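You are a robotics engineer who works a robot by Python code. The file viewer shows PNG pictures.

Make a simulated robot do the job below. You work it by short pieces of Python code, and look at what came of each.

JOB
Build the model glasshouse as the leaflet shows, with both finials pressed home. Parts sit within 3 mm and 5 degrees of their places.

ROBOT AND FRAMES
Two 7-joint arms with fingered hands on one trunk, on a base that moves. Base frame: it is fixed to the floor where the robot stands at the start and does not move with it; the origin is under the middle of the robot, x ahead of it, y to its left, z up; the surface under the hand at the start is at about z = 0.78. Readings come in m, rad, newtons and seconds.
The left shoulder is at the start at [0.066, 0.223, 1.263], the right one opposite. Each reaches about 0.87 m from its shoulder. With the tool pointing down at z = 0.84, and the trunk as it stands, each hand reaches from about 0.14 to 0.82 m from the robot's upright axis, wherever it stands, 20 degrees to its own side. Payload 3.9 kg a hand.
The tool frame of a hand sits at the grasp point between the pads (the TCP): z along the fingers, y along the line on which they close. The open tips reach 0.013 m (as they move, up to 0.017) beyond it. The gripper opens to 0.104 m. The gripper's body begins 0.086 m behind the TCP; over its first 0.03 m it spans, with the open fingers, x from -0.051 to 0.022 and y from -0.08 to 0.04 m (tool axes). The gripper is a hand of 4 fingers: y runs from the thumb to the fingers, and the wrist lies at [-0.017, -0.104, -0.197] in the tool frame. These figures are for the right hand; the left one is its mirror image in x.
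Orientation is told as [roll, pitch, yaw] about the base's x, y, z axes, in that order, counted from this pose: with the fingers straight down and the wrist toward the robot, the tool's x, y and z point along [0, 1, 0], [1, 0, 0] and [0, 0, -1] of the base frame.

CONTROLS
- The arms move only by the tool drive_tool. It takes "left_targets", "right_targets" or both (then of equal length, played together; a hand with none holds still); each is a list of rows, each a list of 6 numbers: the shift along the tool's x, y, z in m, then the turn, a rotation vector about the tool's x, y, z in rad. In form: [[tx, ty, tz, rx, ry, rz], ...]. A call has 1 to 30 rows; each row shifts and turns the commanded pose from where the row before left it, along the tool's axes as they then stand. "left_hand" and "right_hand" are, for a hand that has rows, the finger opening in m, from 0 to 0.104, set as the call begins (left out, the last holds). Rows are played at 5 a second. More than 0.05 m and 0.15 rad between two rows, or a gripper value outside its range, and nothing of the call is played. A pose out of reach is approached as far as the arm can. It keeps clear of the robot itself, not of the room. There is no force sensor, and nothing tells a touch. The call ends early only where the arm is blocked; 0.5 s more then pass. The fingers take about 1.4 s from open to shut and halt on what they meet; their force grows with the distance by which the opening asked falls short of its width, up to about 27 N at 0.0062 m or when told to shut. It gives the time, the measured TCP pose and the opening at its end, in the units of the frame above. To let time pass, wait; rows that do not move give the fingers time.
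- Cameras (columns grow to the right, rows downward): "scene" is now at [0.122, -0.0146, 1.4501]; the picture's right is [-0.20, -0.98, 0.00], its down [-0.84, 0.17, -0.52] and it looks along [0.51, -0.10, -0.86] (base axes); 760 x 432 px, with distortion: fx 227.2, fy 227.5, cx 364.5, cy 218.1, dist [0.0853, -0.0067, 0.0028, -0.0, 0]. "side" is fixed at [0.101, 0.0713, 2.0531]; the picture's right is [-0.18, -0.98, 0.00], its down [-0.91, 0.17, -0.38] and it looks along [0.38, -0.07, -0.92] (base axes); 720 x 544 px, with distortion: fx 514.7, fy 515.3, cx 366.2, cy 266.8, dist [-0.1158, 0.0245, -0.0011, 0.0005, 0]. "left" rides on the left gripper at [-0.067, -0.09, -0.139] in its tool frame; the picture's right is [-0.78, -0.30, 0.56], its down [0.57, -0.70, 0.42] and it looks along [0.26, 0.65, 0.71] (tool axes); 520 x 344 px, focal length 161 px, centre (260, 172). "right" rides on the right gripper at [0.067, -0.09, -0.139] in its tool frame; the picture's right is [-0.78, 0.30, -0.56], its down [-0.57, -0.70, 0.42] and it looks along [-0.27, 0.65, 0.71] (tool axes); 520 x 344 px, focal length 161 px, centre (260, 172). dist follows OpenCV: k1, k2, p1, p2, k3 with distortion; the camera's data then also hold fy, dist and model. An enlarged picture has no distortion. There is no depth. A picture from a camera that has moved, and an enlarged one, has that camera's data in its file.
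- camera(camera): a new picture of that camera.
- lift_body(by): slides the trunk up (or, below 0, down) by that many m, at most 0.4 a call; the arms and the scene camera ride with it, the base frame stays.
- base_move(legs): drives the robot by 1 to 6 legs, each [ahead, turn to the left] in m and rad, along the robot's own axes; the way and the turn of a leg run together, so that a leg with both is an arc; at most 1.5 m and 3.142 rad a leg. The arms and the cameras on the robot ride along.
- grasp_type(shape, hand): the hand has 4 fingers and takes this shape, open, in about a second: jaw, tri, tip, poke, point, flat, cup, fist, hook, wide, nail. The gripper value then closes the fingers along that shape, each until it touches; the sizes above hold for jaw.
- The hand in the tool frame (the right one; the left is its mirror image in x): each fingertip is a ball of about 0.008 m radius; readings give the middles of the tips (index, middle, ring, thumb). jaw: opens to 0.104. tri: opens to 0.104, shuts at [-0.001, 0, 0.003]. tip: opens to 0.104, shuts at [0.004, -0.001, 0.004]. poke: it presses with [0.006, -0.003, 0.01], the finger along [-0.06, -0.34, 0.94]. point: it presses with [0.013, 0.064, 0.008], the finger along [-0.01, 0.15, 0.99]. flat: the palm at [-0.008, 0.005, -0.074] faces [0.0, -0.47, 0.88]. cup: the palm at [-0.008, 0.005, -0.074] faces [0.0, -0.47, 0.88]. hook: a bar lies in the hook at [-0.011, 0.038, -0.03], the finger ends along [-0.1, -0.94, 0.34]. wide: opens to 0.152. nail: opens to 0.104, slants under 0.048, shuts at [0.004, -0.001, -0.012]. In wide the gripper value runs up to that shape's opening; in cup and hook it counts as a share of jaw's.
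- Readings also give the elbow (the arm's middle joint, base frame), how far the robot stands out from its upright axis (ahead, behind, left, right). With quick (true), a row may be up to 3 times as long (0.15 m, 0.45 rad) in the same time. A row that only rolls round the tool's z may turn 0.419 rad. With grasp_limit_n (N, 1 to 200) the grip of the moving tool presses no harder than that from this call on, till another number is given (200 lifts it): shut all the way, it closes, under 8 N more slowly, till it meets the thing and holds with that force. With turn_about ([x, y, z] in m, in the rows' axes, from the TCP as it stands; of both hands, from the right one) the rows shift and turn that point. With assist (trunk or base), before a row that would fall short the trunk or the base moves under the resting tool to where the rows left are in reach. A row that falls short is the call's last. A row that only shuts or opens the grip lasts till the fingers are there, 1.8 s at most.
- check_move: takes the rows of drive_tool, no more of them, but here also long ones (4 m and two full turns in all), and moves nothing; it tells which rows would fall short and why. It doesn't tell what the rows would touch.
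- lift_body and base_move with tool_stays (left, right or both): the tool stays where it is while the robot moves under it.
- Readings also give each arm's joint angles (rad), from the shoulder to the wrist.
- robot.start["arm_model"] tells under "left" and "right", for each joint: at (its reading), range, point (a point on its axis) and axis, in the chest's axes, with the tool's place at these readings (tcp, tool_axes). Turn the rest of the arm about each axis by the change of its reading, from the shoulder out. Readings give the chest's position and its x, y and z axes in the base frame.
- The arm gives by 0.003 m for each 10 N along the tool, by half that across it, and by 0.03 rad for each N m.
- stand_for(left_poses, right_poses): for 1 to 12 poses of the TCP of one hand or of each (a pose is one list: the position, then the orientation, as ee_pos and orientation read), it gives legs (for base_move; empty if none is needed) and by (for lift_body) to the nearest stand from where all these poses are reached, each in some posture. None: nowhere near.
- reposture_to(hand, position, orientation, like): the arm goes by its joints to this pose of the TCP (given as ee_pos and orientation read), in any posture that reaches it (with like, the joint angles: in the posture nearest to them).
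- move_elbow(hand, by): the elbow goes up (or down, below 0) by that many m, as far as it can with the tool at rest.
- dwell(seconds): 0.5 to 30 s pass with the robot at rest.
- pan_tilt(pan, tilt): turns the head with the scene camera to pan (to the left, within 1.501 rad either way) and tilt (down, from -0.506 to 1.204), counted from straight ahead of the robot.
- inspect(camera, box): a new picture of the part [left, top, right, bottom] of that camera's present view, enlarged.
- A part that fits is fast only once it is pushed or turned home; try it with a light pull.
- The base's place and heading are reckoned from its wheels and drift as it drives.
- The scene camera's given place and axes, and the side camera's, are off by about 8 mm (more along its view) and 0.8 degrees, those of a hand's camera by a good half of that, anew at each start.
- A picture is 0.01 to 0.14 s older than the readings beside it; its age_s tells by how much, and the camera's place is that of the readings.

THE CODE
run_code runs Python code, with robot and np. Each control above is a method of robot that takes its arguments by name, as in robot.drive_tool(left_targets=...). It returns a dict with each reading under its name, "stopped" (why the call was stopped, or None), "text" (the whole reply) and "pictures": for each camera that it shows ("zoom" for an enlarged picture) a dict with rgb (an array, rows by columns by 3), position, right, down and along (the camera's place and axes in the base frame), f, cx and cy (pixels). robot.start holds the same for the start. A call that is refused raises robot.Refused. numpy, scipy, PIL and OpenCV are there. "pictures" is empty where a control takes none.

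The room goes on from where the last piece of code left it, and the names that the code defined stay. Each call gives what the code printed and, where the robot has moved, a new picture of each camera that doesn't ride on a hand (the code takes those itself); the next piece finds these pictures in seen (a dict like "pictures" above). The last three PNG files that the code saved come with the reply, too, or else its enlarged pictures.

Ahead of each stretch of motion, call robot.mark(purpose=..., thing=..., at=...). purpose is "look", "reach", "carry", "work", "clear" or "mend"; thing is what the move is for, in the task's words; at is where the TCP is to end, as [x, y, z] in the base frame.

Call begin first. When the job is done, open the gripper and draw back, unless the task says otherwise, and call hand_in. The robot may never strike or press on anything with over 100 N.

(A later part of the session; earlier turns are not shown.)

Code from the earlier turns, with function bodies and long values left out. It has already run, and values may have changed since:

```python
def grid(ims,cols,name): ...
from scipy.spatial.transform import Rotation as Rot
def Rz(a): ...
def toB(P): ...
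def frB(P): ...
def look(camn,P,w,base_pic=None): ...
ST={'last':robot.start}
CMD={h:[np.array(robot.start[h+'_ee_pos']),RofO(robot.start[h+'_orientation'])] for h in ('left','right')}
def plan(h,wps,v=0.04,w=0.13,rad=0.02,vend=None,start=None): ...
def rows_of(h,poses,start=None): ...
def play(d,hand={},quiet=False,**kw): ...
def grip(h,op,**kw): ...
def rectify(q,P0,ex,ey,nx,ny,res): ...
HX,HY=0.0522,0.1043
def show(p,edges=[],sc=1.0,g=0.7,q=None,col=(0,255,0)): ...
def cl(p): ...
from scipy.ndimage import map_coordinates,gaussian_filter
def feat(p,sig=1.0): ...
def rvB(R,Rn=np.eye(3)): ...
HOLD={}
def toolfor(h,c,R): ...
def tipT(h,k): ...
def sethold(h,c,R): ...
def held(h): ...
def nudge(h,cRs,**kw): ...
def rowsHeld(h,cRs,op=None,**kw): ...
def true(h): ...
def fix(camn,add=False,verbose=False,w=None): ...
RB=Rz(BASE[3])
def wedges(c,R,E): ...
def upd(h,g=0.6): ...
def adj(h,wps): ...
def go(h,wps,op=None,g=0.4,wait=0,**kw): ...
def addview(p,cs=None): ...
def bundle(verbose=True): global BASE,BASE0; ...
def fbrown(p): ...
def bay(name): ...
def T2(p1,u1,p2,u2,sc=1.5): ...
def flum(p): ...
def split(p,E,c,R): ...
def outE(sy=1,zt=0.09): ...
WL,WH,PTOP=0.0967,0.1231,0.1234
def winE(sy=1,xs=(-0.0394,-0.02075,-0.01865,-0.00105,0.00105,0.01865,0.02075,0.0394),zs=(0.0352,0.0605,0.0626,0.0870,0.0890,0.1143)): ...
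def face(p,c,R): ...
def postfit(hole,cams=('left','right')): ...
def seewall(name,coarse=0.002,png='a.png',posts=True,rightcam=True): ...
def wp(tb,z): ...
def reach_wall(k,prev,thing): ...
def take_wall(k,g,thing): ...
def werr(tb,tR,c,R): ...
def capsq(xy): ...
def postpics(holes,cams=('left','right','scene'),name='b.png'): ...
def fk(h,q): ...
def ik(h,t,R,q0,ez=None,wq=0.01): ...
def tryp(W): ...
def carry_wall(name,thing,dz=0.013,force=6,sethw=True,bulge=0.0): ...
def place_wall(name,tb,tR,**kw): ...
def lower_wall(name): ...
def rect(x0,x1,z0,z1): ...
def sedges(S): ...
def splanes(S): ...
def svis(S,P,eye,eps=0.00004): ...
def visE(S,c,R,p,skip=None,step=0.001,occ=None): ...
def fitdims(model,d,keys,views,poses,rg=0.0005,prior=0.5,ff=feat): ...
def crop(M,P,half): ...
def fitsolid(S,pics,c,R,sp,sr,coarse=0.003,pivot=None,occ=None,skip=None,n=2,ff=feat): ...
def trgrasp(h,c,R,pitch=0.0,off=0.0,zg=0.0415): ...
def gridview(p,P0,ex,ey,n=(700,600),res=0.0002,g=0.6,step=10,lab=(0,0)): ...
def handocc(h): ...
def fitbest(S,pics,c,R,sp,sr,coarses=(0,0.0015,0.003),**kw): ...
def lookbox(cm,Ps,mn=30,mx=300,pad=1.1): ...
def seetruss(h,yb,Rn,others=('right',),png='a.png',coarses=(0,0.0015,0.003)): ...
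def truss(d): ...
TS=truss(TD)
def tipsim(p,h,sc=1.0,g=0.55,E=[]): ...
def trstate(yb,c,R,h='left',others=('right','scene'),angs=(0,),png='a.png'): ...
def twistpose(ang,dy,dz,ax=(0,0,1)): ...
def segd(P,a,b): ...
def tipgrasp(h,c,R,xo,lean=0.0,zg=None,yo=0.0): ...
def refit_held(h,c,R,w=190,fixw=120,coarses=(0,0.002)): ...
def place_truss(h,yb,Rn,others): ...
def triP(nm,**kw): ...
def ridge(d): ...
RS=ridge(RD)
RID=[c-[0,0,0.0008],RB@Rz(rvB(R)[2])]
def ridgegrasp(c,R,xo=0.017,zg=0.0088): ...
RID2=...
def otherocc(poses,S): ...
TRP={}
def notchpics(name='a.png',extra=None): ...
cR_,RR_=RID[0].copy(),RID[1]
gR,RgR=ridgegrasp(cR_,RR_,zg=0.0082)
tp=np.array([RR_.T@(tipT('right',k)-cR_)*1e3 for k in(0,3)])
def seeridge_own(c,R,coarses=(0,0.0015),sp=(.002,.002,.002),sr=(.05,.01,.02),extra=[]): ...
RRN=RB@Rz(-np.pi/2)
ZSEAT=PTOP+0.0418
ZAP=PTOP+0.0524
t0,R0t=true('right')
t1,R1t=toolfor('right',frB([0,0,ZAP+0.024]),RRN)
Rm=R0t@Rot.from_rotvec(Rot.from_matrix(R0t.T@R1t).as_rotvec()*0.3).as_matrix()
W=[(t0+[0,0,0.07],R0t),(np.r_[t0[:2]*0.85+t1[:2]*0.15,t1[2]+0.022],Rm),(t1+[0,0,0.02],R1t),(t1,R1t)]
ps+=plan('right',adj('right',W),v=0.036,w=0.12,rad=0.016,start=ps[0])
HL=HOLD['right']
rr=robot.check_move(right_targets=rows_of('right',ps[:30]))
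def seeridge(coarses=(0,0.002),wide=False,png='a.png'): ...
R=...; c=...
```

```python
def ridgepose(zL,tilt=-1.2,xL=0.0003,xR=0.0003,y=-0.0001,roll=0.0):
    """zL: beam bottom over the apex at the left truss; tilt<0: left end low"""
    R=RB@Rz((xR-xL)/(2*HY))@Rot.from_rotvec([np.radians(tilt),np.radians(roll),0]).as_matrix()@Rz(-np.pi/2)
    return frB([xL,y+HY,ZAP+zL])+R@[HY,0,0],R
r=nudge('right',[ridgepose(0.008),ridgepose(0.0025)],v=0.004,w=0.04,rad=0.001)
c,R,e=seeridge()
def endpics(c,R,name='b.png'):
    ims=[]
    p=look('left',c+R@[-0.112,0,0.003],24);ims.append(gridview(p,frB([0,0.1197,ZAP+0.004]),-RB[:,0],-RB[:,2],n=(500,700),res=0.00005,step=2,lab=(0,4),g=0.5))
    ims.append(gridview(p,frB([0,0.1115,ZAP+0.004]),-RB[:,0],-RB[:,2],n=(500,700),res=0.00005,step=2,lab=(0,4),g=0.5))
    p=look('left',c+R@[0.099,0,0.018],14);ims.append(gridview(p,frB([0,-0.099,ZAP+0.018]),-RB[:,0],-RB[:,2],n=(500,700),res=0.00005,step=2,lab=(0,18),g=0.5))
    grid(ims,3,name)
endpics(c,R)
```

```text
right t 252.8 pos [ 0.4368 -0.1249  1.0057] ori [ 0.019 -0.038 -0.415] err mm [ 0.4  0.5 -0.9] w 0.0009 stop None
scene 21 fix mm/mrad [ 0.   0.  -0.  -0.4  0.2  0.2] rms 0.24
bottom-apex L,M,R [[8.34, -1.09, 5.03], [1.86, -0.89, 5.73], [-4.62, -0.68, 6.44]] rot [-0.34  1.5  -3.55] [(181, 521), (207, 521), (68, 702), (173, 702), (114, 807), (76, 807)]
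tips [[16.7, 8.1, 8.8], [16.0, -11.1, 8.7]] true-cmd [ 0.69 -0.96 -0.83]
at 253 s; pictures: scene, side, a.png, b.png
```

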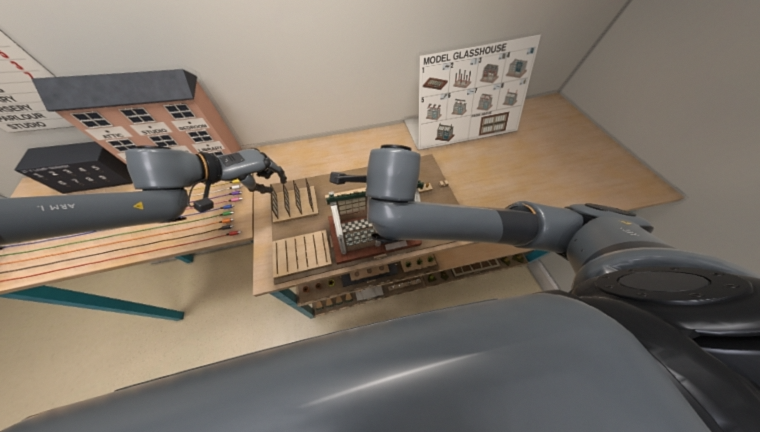

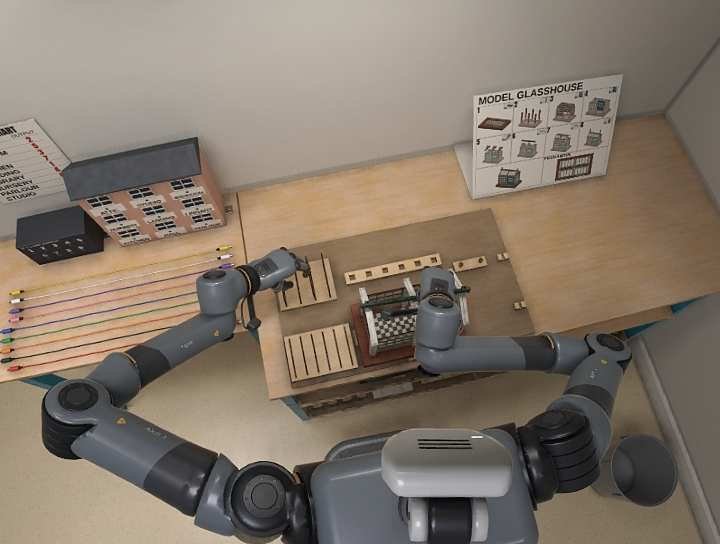

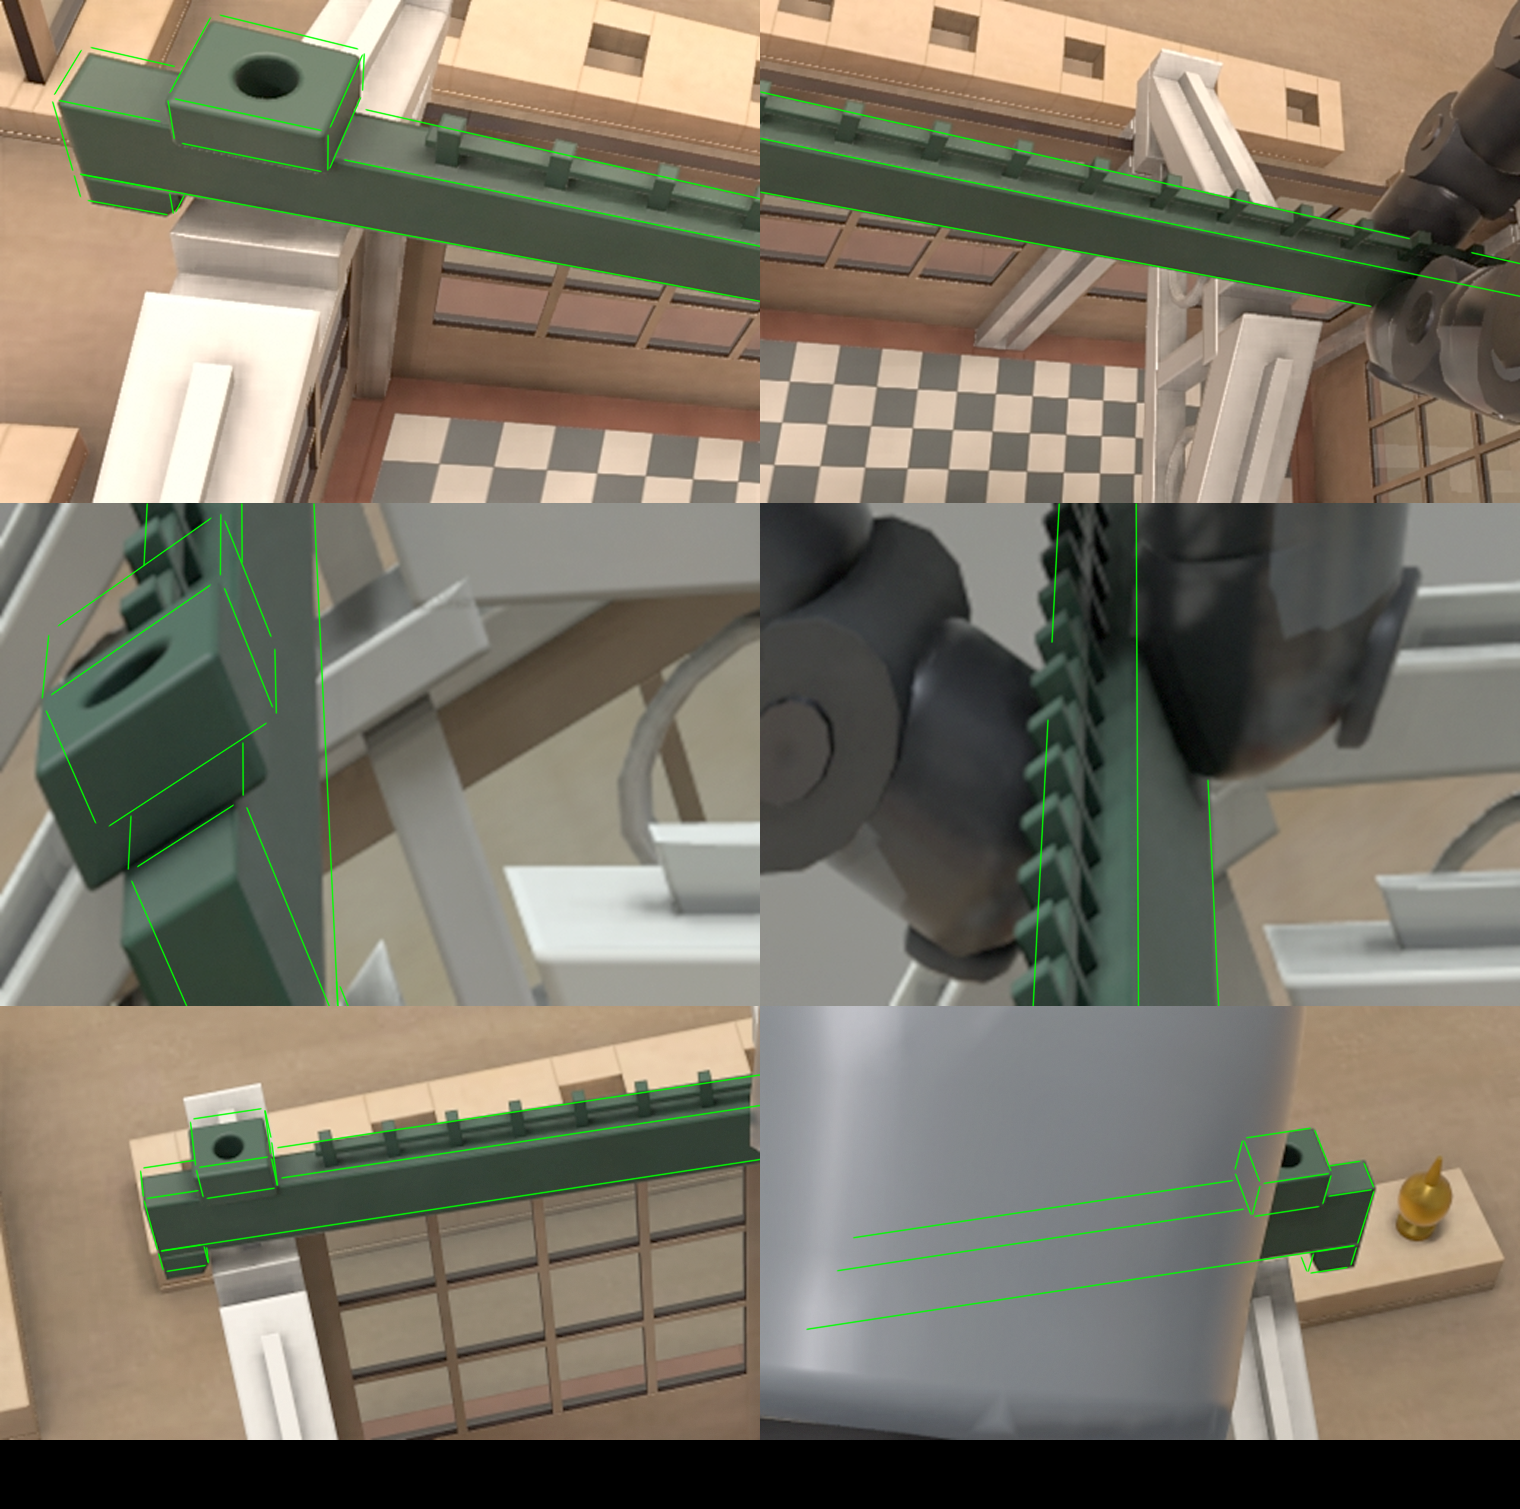

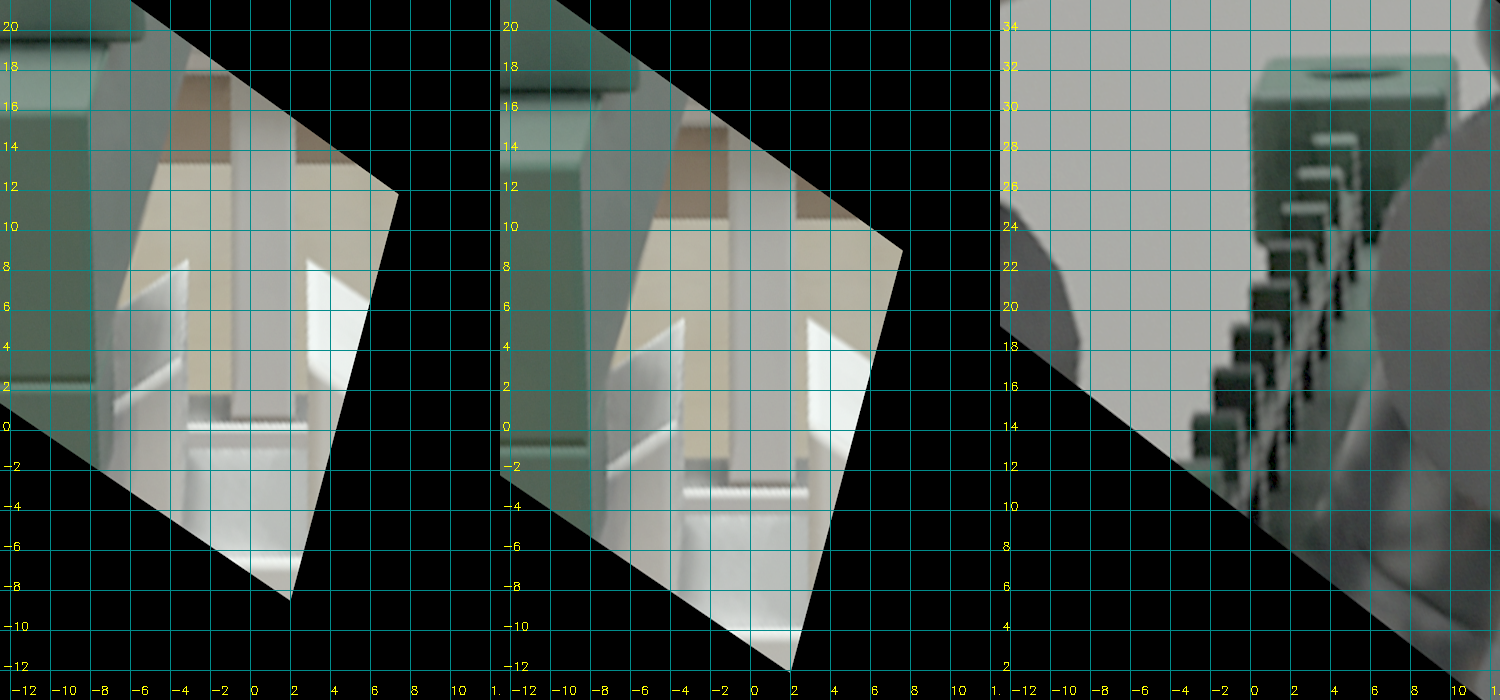

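```python
def fgreen(p):
    im=gaussian_filter(p['rgb'].astype(np.float32),(1,1,0));thr={'left':1.10,'right':0.98,'scene':1.0,'side':1.0}[p['cam']]
    m=np.clip(((im[...,1]+2)/(im[...,0]+2)-thr)/0.08,0,1);l=np.log(im.mean(2)+8)
    return np.dstack([0.5*m,m*(l-4.2)*0.9,0.25*l])
def seeridge(coarses=(0,0.003,0.008),png='a.png',ends=True):
    fix('right');fix('left',w=110);fix('scene');c,R=held('right');oh=handocc('right');ot=otherocc(list(TRP.values()),TS)
    oc=lambda W,q: oh(W,q)&ot(W,q)
    P_=[look('right',c+R@[-0.095,0,0.005],130),look('left',c+R@[-0.06,0,0.008],75),look('scene',c+R@[-0.085,0,0.005],56),look('scene',c+R@[0.085,0,0.005],56)]
    c,R,sd,inl=fitbest(RS,P_,c,R,(.001,.001,.001),(.04,.04,.04),coarses=coarses,occ=oc,pivot=(0.017,0,0.008),ff=fgreen)
    P_=[look('right',c+R@[-0.095,0,0.005],100),look('right',c+R@[-0.03,0,0.005],110),look('left',c+R@[-0.11,0,0.008],44),look('left',c+R@[0.06,0,0.012],26)]+P_[2:]
    c,R,sd,inl=fitbest(RS,P_,c,R,(.001,.001,.001),(.02,.02,.02),coarses=(0,0.001),occ=oc,pivot=(0.017,0,0.008),ff=fgreen)
    sethold('right',c,R)
    e=np.array([toB(c+R@[-yb,0,0])-[0,yb,ZAP] for yb in(HY,0,-HY)])
    print('t',ST['last']['clock'],'bottom-apex L,M,R',np.round(e*1e3,2).tolist(),'rot',np.round(np.degrees(Rot.from_matrix(RB.T@R@RRN.T@RB).as_rotvec()),2),inl)
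    print('tips',np.round([R.T@(tipT('right',k_)-c)*1e3 for k_ in(0,3)],1).tolist(),ST['last']['right_fingertips'][::3],'true-cmd',np.round((true('right')[0]-CMD['right'][0])*1e3,2),'in hand',np.round(np.degrees(Rot.from_matrix(HOLD['right'][1]@HR0.T).as_rotvec()),2))
    grid([show(p,wedges(c,R,visE(RS,c,R,p,occ=oc)),520/p['rgb'].shape[1],q=cl(p)) for p in P_],3,png)
    if ends: endpics(c,R)
    return c,R,e
def endpics(c,R,name='b.png'):
    ims=[]
    p=look('left',c+R@[-0.112,0,0.003]-RB[:,0]*toB(c+R@[-0.112,0,0])[0]/2,38);ims.append(gridview(p,frB([0,0.1197,ZAP+0.003]),-RB[:,0],-RB[:,2],n=(600,700),res=0.00005,step=2,lab=(0,3),g=0.5))
    p=look('left',c+R@[0.099,0,0.018],16);ims.append(gridview(p,frB([0,-0.099,ZAP+0.018]),-RB[:,0],-RB[:,2],n=(500,700),res=0.00005,step=2,lab=(0,18),g=0.5))
    grid(ims,2,name)
HR0=HOLD['right'][1].copy()
c,R,e=seeridge()
```

```text
scene 22 fix mm/mrad [ 0.   0.  -0.  -0.4  0.2  0.4] rms 0.31
t 252.8 bottom-apex L,M,R [[10.37, -1.18, 0.87], [3.04, -0.88, 3.83], [-4.3, -0.58, 6.79]] rot [-1.65 -0.88 -4.01] [(181, 517), (200, 517), (109, 710), (72, 710), (268, 802), (128, 802)]
tips [[17.0, 7.5, 10.0], [16.5, -11.8, 10.8]] [[0.0066, 0.0084, 0.004], [-0.0001, -0.0096, 0.0027]] true-cmd [ 0.67 -0.97 -0.84] in hand [-2.72 -0.24  0.36]
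at 253 s; pictures: a.png, b.png
```

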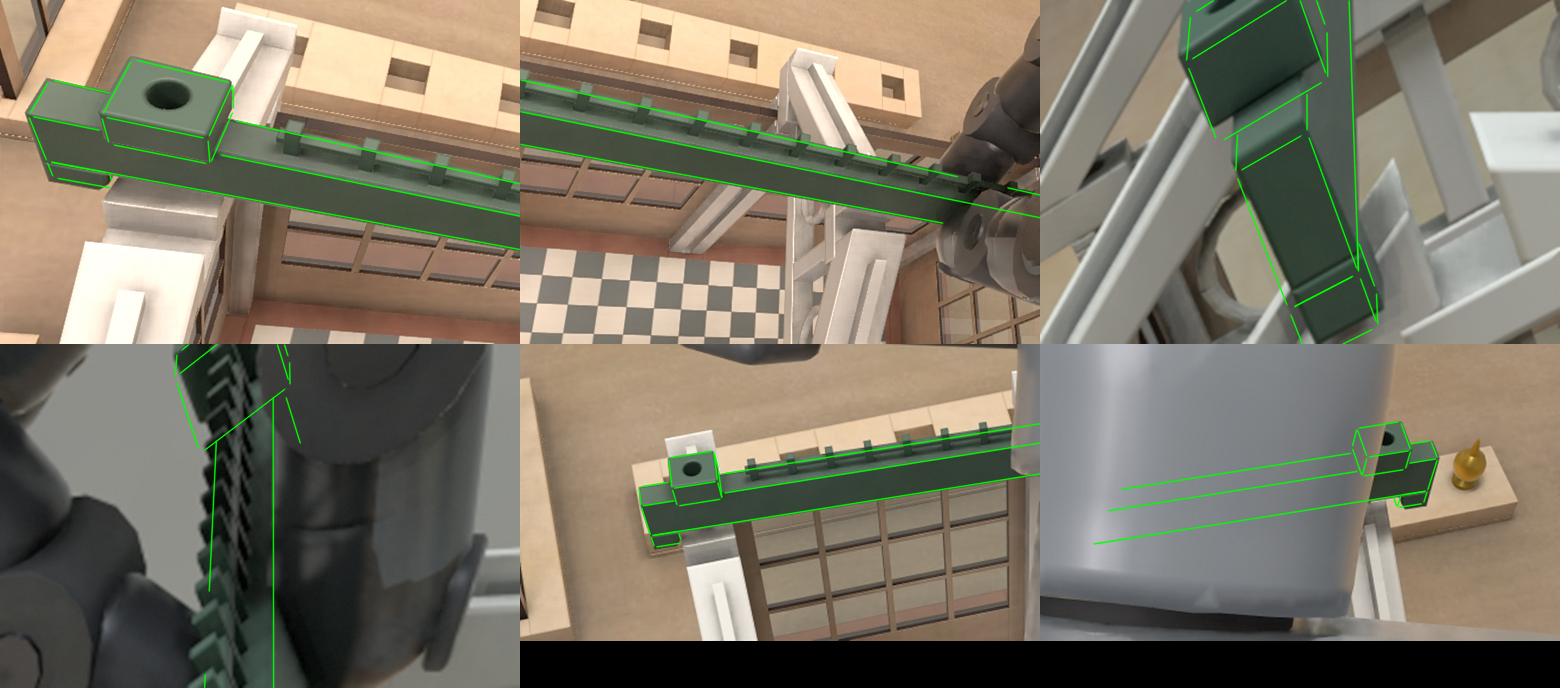

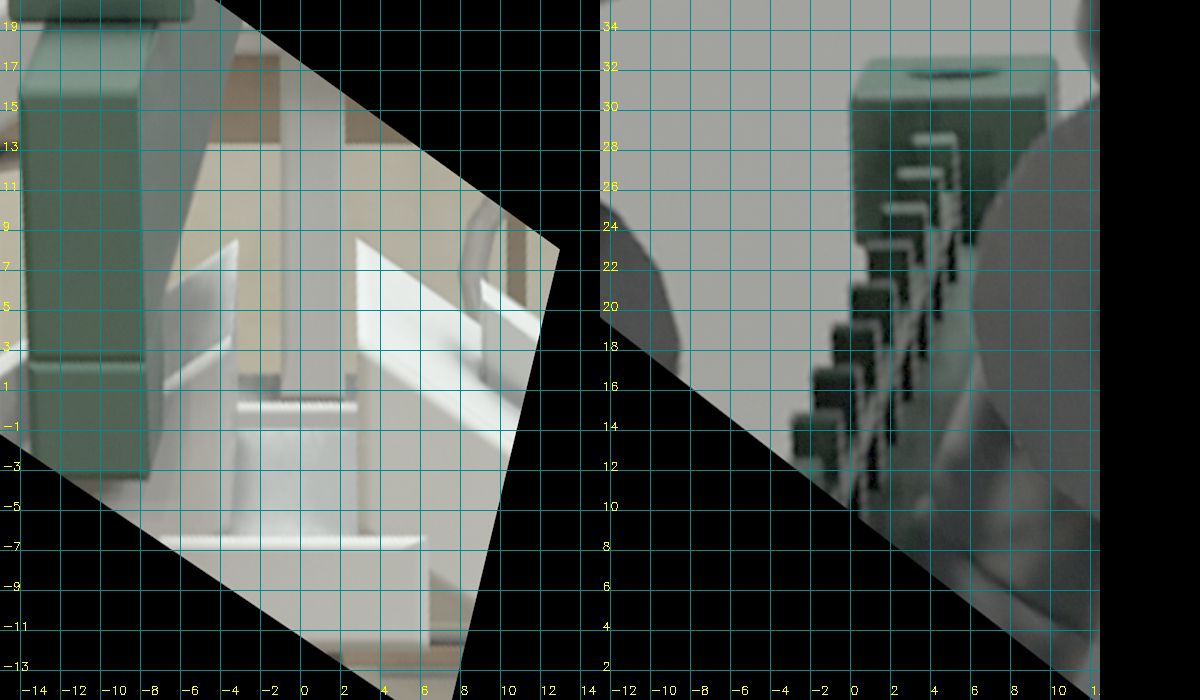

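```python
def rectfit(p,yb,x0,z0,segs,rng=0.007,rolls=np.arange(-14,14.1,0.5),res=0.0001):
    n=520;im=rectify(cl(p),frB([x0,yb,z0]),RB[:,0],RB[:,2],n,n,res).astype(np.float32)
    g=(im[...,1]+2)/(im[...,0]+2);l=np.log(im.mean(2)+8);val=(im.sum(2)>3)
    Fm=np.dstack([gaussian_filter(np.clip(l,3.2,4.7),1.2),gaussian_filter(np.clip(g,1.0,1.25)*2,1.2)])
    Gx=np.sqrt(np.linalg.norm(np.gradient(Fm,axis=1),axis=2))*val;Gz=np.sqrt(np.linalg.norm(np.gradient(Fm,axis=0),axis=2))*val
    best=(-1,);m=int(rng/res)
    for ro in rolls:
        a=np.radians(ro);S=np.zeros((2*m+1,2*m+1))
        for (xa,za),(xb,zb) in segs:
            G=Gx if xa==xb else Gz;k=max(2,int(np.hypot(xb-xa,zb-za)/0.4))
            for t in (np.arange(k)+.5)/k:
                x,z=xa+(xb-xa)*t,za+(zb-za)*t;u=int(round((x*np.cos(a)+z*np.sin(a))*1e-3/res+(n-1)/2));v=int(round((-x*np.sin(a)+z*np.cos(a))*1e-3/res+(n-1)/2))
                S+=G[v-m:v+m+1,u-m:u+m+1]
        S=gaussian_filter(S,0.7);i,j=np.unravel_index(S.argmax(),S.shape)
        if S[i,j]>best[0]: best=(S[i,j],x0+(j-m)*res,z0+(i-m)*res,ro)
    return best[1:]
def rsegs(w,z0,z1): return [((-w,z0+.5),(-w,z1-.5)),((w,z0+.5),(w,z1-.5)),((-w+.4,z0),(w-.4,z0)),((-w+.4,z1),(w-.4,z1))]
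def seeridge(png='a.png',rng=0.007,yfit=True):
    fix('right');fix('left',w=110);fix('scene');c,R=held('right');oh=handocc('right');ot=otherocc(list(TRP.values()),TS)
    oc=lambda W,q: oh(W,q)&ot(W,q);yc=toB(c)[1]
    a=toB(c+R@[-0.1197,0,0.004]);b=toB(c+R@[0.0992,0,0.018])
    pa=look('left',frB(a),46);pb=look('left',frB(b),20)
    xa,za,ro=rectfit(pa,a[1],a[0],a[2],rsegs(2.95,-9.7,9.7)+[((-2.6,-3.8),(2.6,-3.8))],rng=rng)
    xb,zb,_=rectfit(pb,b[1],b[0],b[2],rsegs(4.75,-4,3.85)[:2]+[((-4.3,3.85),(4.3,3.85))]*2+[((-4.4,-4),(-3,-4)),((3,-4),(4.4,-4))],rng=rng,rolls=[ro])
    s_,c_=np.sin(np.radians(ro)),np.cos(np.radians(ro))
    A=np.array([xa-0.004*s_,a[1],za-0.004*c_]);Bp=np.array([xb-0.018*s_,b[1],zb-0.018*c_]);ux=(Bp-A)/np.linalg.norm(Bp-A);uz=np.array([s_,0,c_]);uy=np.cross(uz,ux);uy/=np.linalg.norm(uy)
    R=RB@np.c_[ux,uy,np.cross(ux,uy)];c=frB(A)+R@[0.1197,0,0]
    P_=[look('right',c+R@[-0.095,0,0.005],100),look('right',c+R@[-0.03,0,0.005],110),look('scene',c+R@[-0.085,0,0.005],56),look('scene',c+R@[0.085,0,0.005],56)]
    c2,R2,sd,inl=fitbest(RS,P_,c,R,(.0007,.001,.0003),(.003,.005,.005),coarses=(0,0.001),occ=oc,ff=feat)
    dy=(c2-c)@R[:,0];c=c+R[:,0]*dy;sethold('right',c,R)
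    e=np.array([toB(c+R@[-yb,0,0])-[0,yb,ZAP] for yb in(HY,0,-HY)]);e2=np.array([toB(c2+R2@[-yb,0,0])-[0,yb,ZAP] for yb in(HY,0,-HY)])
    print('t',ST['last']['clock'],'bottom-apex L,M,R',np.round(e*1e3,2).tolist(),'rot',np.round(np.degrees(Rot.from_matrix(RB.T@R@RRN.T@RB).as_rotvec()),2),'| other cams',np.round(e2[:,[0,2]]*1e3,1).tolist())
    print('tips',np.round([R.T@(tipT('right',k_)-c)*1e3 for k_ in(0,3)],1).tolist(),ST['last']['right_fingertips'][::3],'true-cmd',np.round((true('right')[0]-CMD['right'][0])*1e3,2),'in hand',np.round(np.degrees(Rot.from_matrix(HOLD['right'][1]@HR0.T).as_rotvec()),2))
    grid([show(p,wedges(c,R,visE(RS,c,R,p,occ=oc)),760/p['rgb'].shape[1],q=cl(p)) for p in [pa,pb]+P_[:2]],2,png)
    return c,R,e
c,R,e=seeridge();HR0=HOLD['right'][1].copy()
```

```text
scene 21 fix mm/mrad [ 0.   0.  -0.  -0.4  0.2  0.3] rms 0.25
t 252.8 bottom-apex L,M,R [[9.62, -0.96, 2.23], [1.8, -0.61, 5.57], [-6.01, -0.27, 8.92]] rot [-1.76  2.06 -4.32] | other cams [[10.5, 0.2], [2.4, 4.3], [-5.7, 8.3]]
tips [[17.1, 8.4, 8.6], [16.7, -10.9, 8.4]] [[0.0066, 0.0084, 0.004], [-0.0001, -0.0096, 0.0027]] true-cmd [ 0.68 -0.97 -0.84] in hand [-0.09 -1.56  0.68]
at 253 s; pictures: a.png
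```

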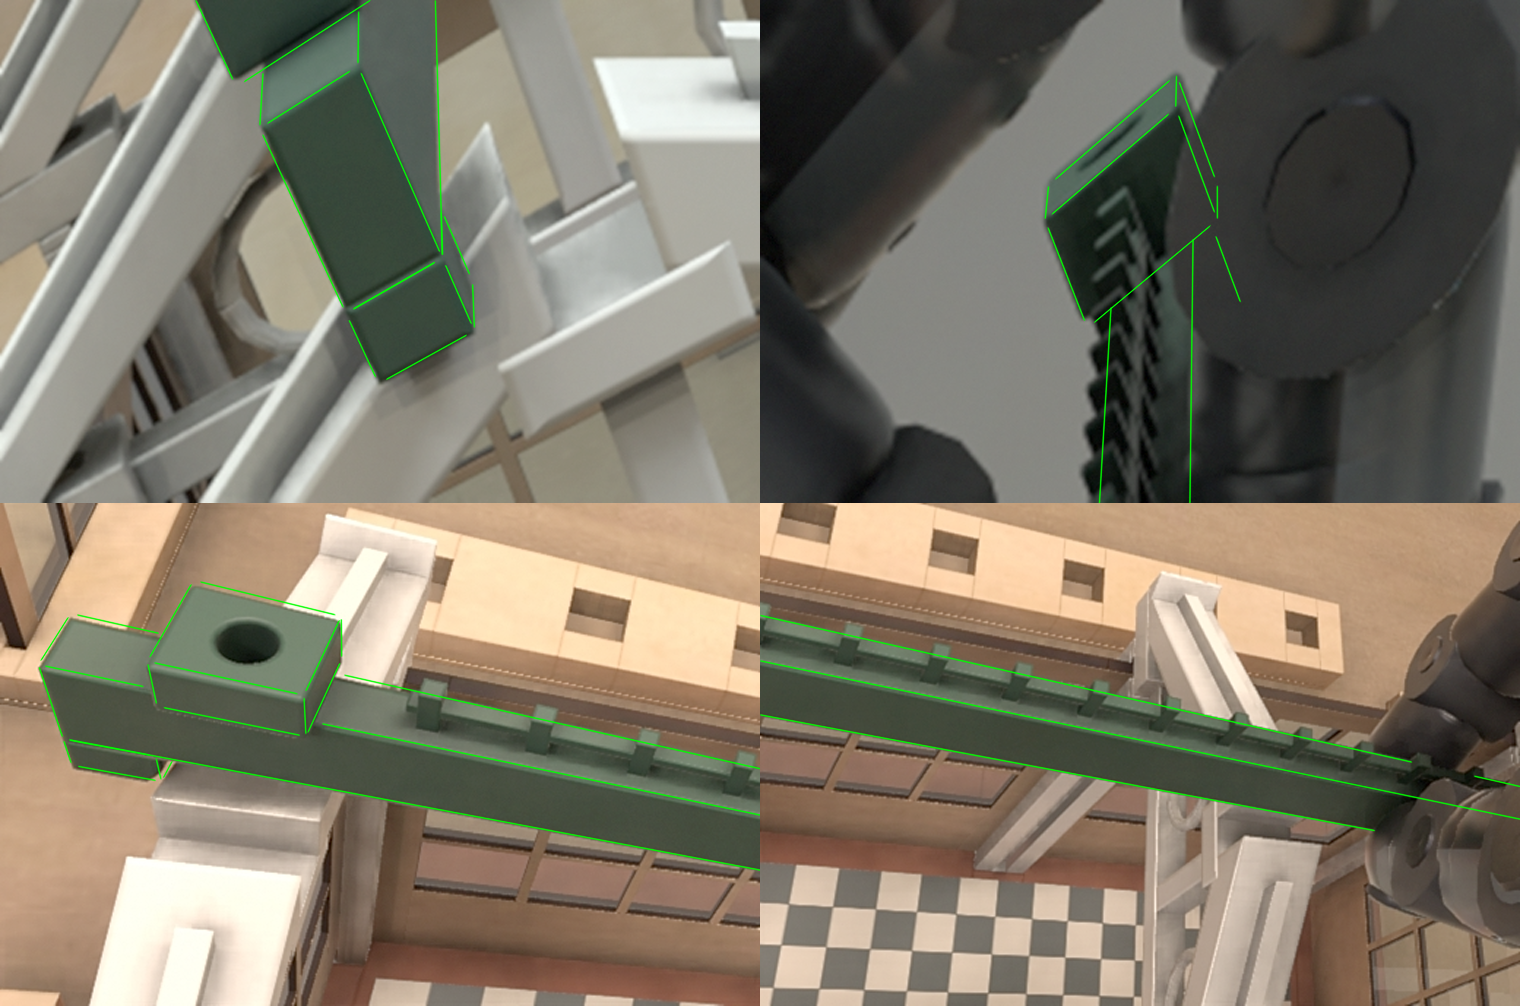

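```python
r=rowsHeld('right',[ridgepose(0.0035,-1.3,0.0075,-0.0045,0.0002,1.5),ridgepose(0.004,-1.2,0.0045,-0.0025,0.0003,1.0),ridgepose(0.0035,-1.1,0.0018,-0.0007,0.0002,0.5),ridgepose(0.003,-1.0,0.0003,0.0003,0.0001,0)],quiet=True)
c,R,e=seeridge()
```

```text
t 254.0 bottom-apex L,M,R [[0.86, 0.33, 4.37], [1.23, 0.34, 5.61], [1.6, 0.35, 6.85]] rot [-0.68 -0.5   0.21] | other cams [[1.4, 2.9], [1.7, 4.6], [2.0, 6.2]]
tips [[17.1, 8.3, 8.5], [16.6, -11.0, 8.4]] [[0.0066, 0.0084, 0.004], [-0.0001, -0.0096, 0.0027]] true-cmd [ 1.49 -0.72 -0.17] in hand [-0.27  0.11 -0.06]
at 254 s; pictures: scene, side, a.png
```

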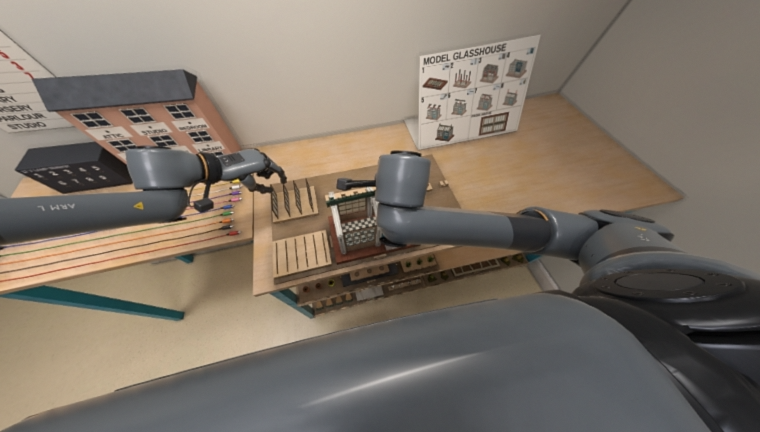

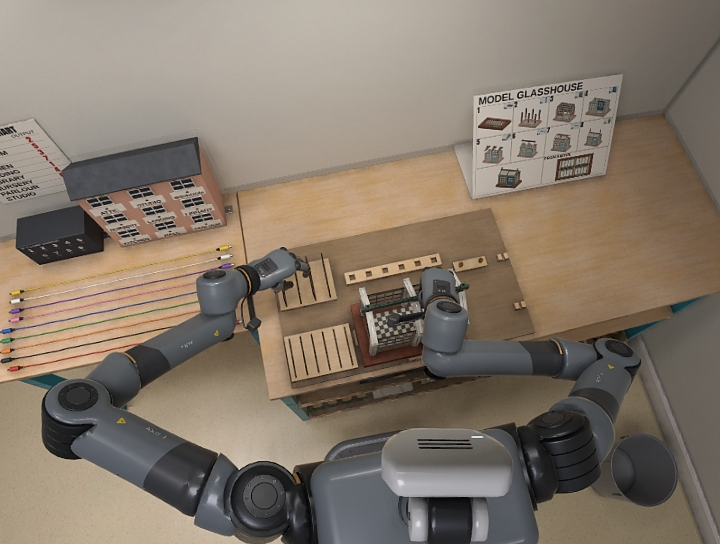

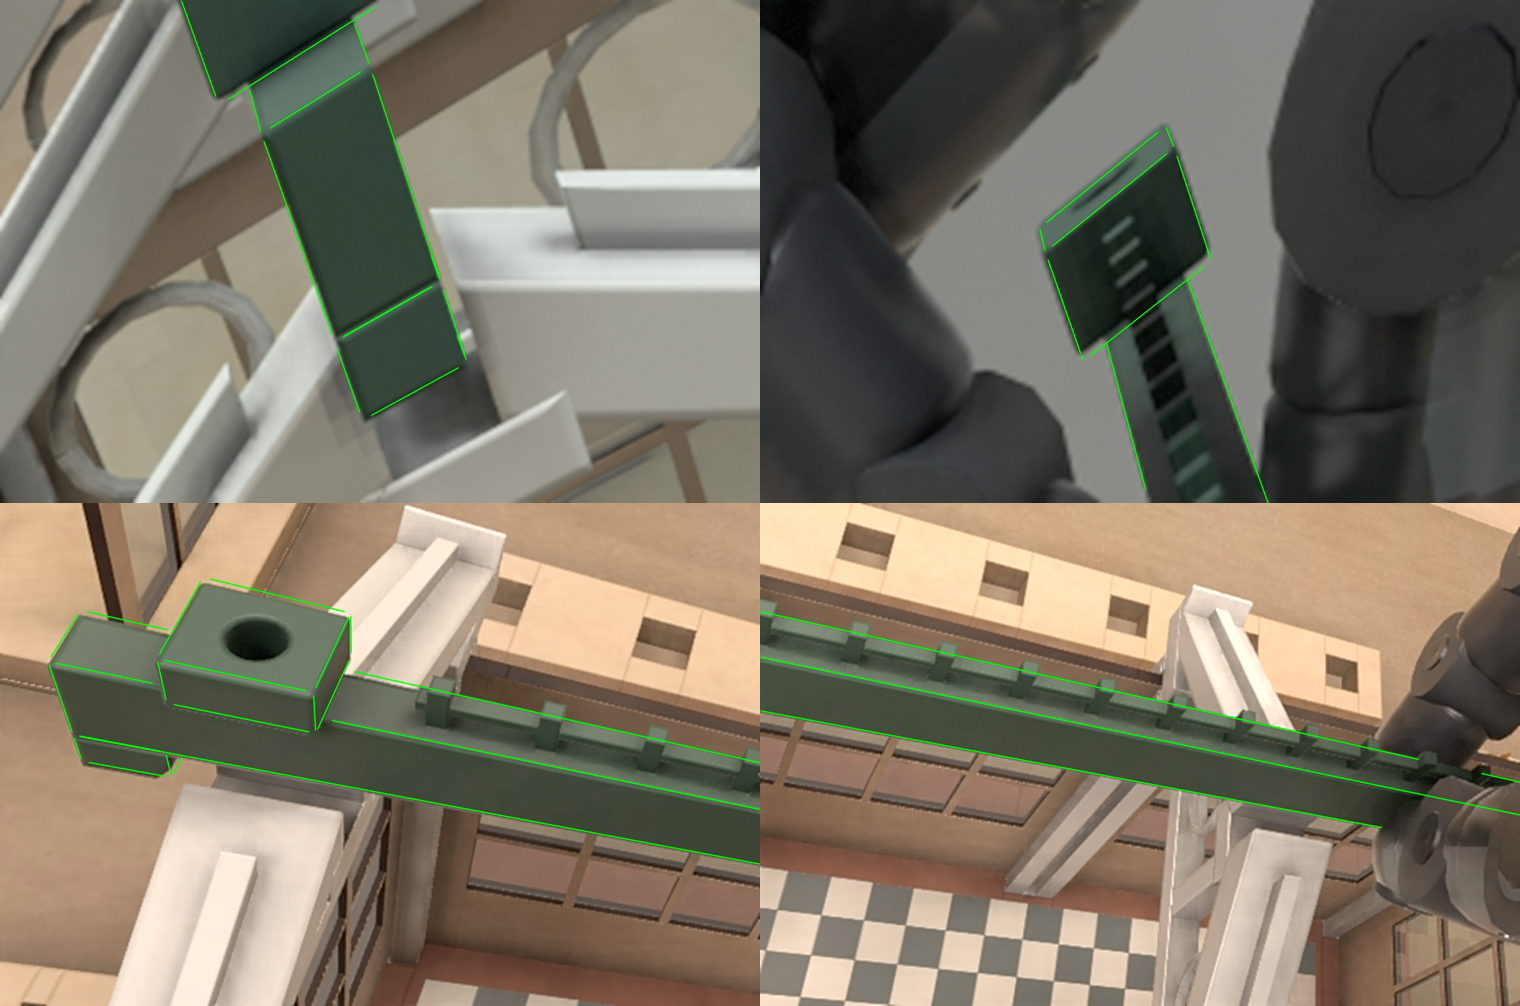

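```python
r=rowsHeld('right',[ridgepose(0.003,-0.8,0.0003,0.0002,0.0,0),ridgepose(0.0012,-0.8,0.0003,0.0002,0.0,0)],quiet=True)
c,R,e=seeridge(rng=0.004)
```

```text
scene 24 fix mm/mrad [ 0.   0.   0.  -0.2  0.  -0.1] rms 0.26
t 254.7 bottom-apex L,M,R [[-1.83, 0.43, 0.71], [-0.46, 0.46, 2.79], [0.92, 0.49, 4.86]] rot [-1.13 -0.01  0.75] | other cams [[-1.4, -0.6], [0.2, 1.9], [1.9, 4.3]]
tips [[17.1, 8.6, 8.6], [16.3, -10.6, 8.5]] [[0.0066, 0.0084, 0.004], [-0.0001, -0.0096, 0.0027]] true-cmd [ 1.32 -0.11  0.12] in hand [-0.28 -0.09 -0.93]
at 255 s; pictures: scene, side, a.png
```

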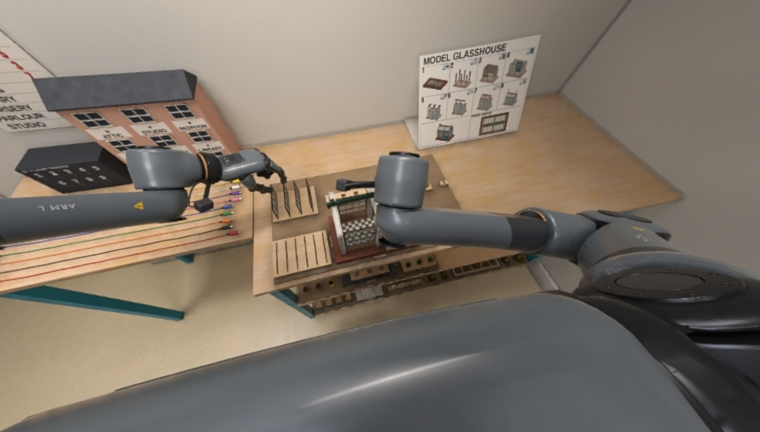

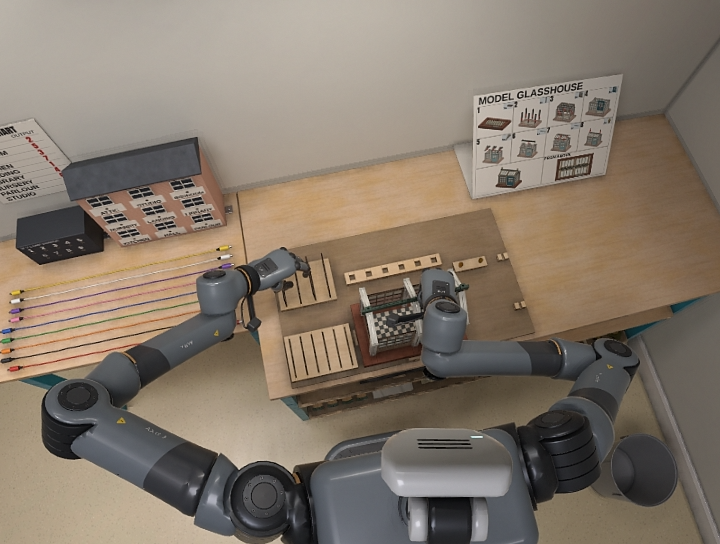

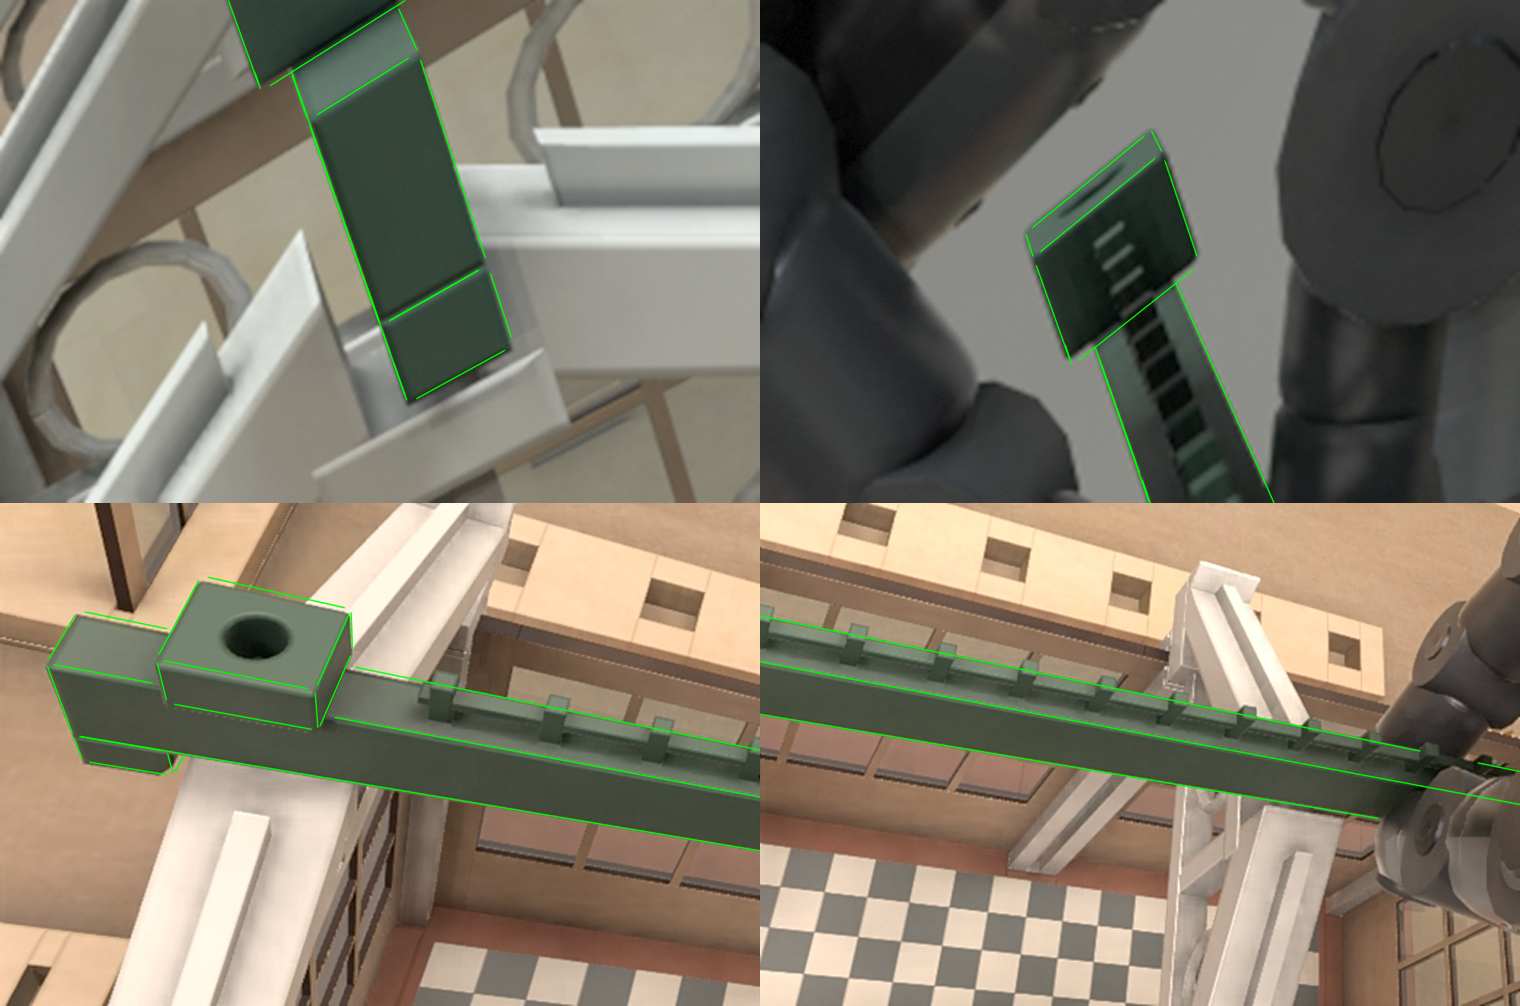

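```python
r=rowsHeld('right',[ridgepose(0.0010,-1.05,-0.0011,0.0007,0.0,1.5),ridgepose(0.0008,-1.0,-0.0004,0.0005,0.0,3),ridgepose(0.0004,-1.0,0.0001,0.0004,0.0,4),ridgepose(0.0001,-1.0,0.0003,0.0003,0.0,4.5)],quiet=True)
c,R,e=seeridge(rng=0.004)
```

```text
t 255.8 bottom-apex L,M,R [[-0.1, -0.26, -0.97], [0.04, -0.24, 1.35], [0.18, -0.21, 3.66]] rot [-1.27  4.    0.03] | other cams [[-0.1, -1.5], [0.2, 0.8], [0.4, 3.1]]
tips [[17.1, 8.4, 8.5], [16.3, -10.8, 8.6]] [[0.0066, 0.0084, 0.004], [-0.0001, -0.0096, 0.0027]] true-cmd [ 0.76 -0.33 -0.37] in hand [-0.87 -0.07 -0.96]
at 256 s; pictures: scene, side, a.png
```

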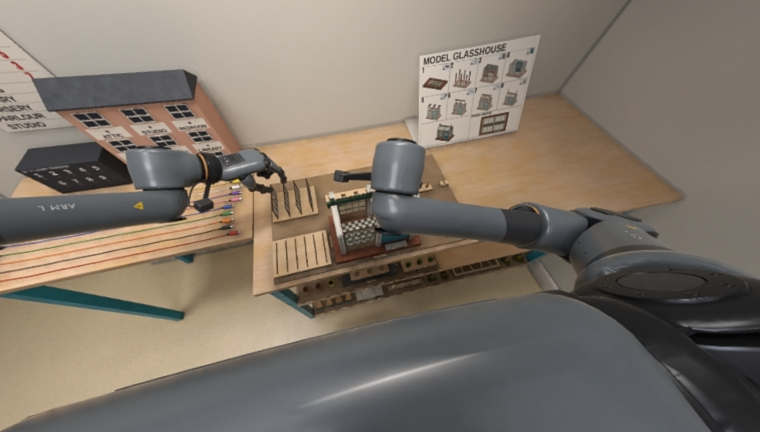

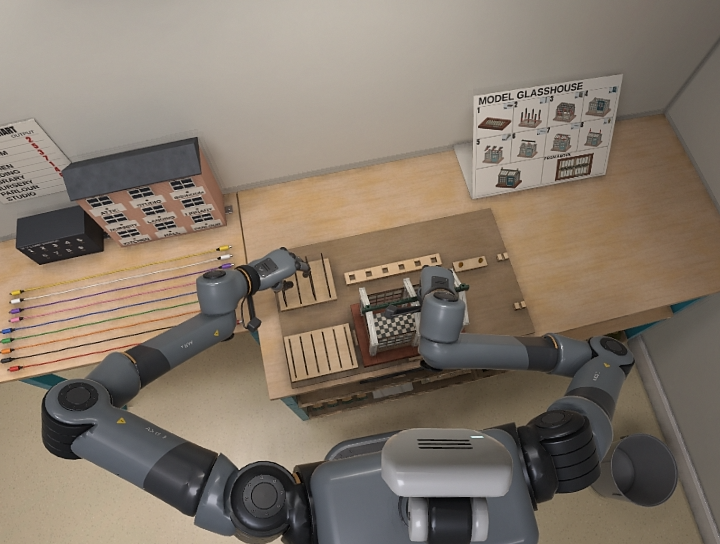

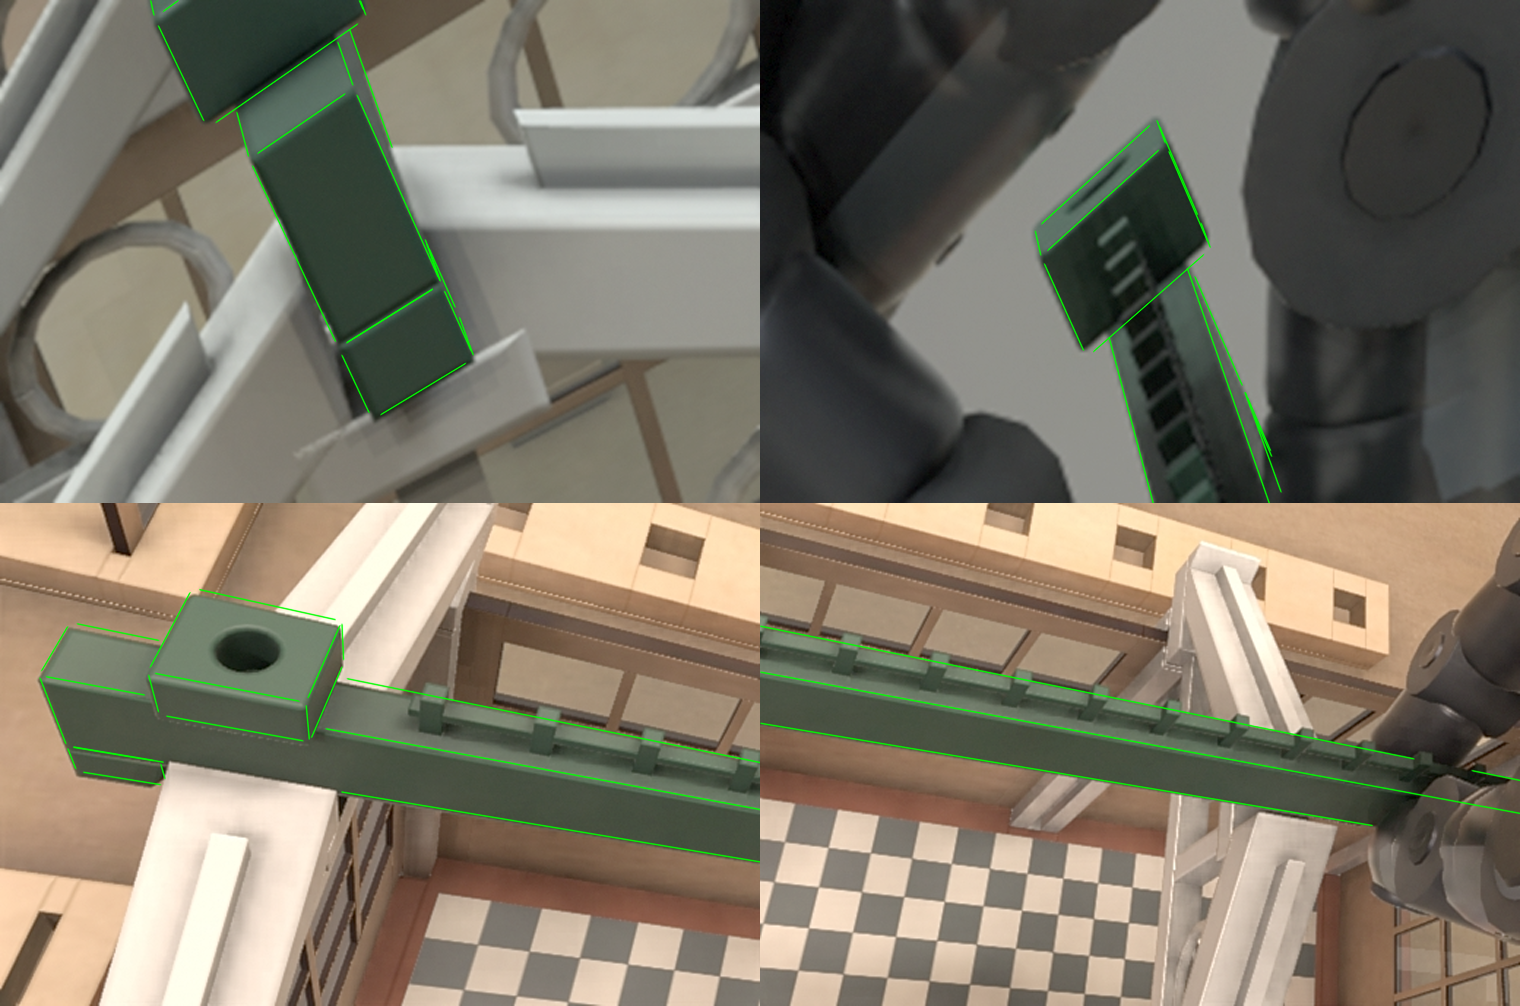

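```python
r=rowsHeld('right',[ridgepose(-0.0022,-1.27,0.0001,0.0003,-0.0002,3.6),ridgepose(-0.0036,-1.27,0.0002,0.0003,-0.0002,3.0)],quiet=True)
c,R,e=seeridge(rng=0.003)
```

```text
t 256.5 bottom-apex L,M,R [[0.18, -0.05, -2.71], [0.17, -0.03, -0.82], [0.16, -0.01, 1.07]] rot [-1.04  3.   -0.03] | other cams [[0.5, -4.1], [0.5, -1.7], [0.5, 0.7]]
tips [[17.0, 8.7, 8.5], [16.2, -10.5, 8.6]] [[0.0066, 0.0084, 0.004], [-0.0001, -0.0096, 0.0027]] true-cmd [ 0.85 -0.14 -0.01] in hand [-0.84  0.08 -0.94]
at 257 s; pictures: scene, side, a.png
```

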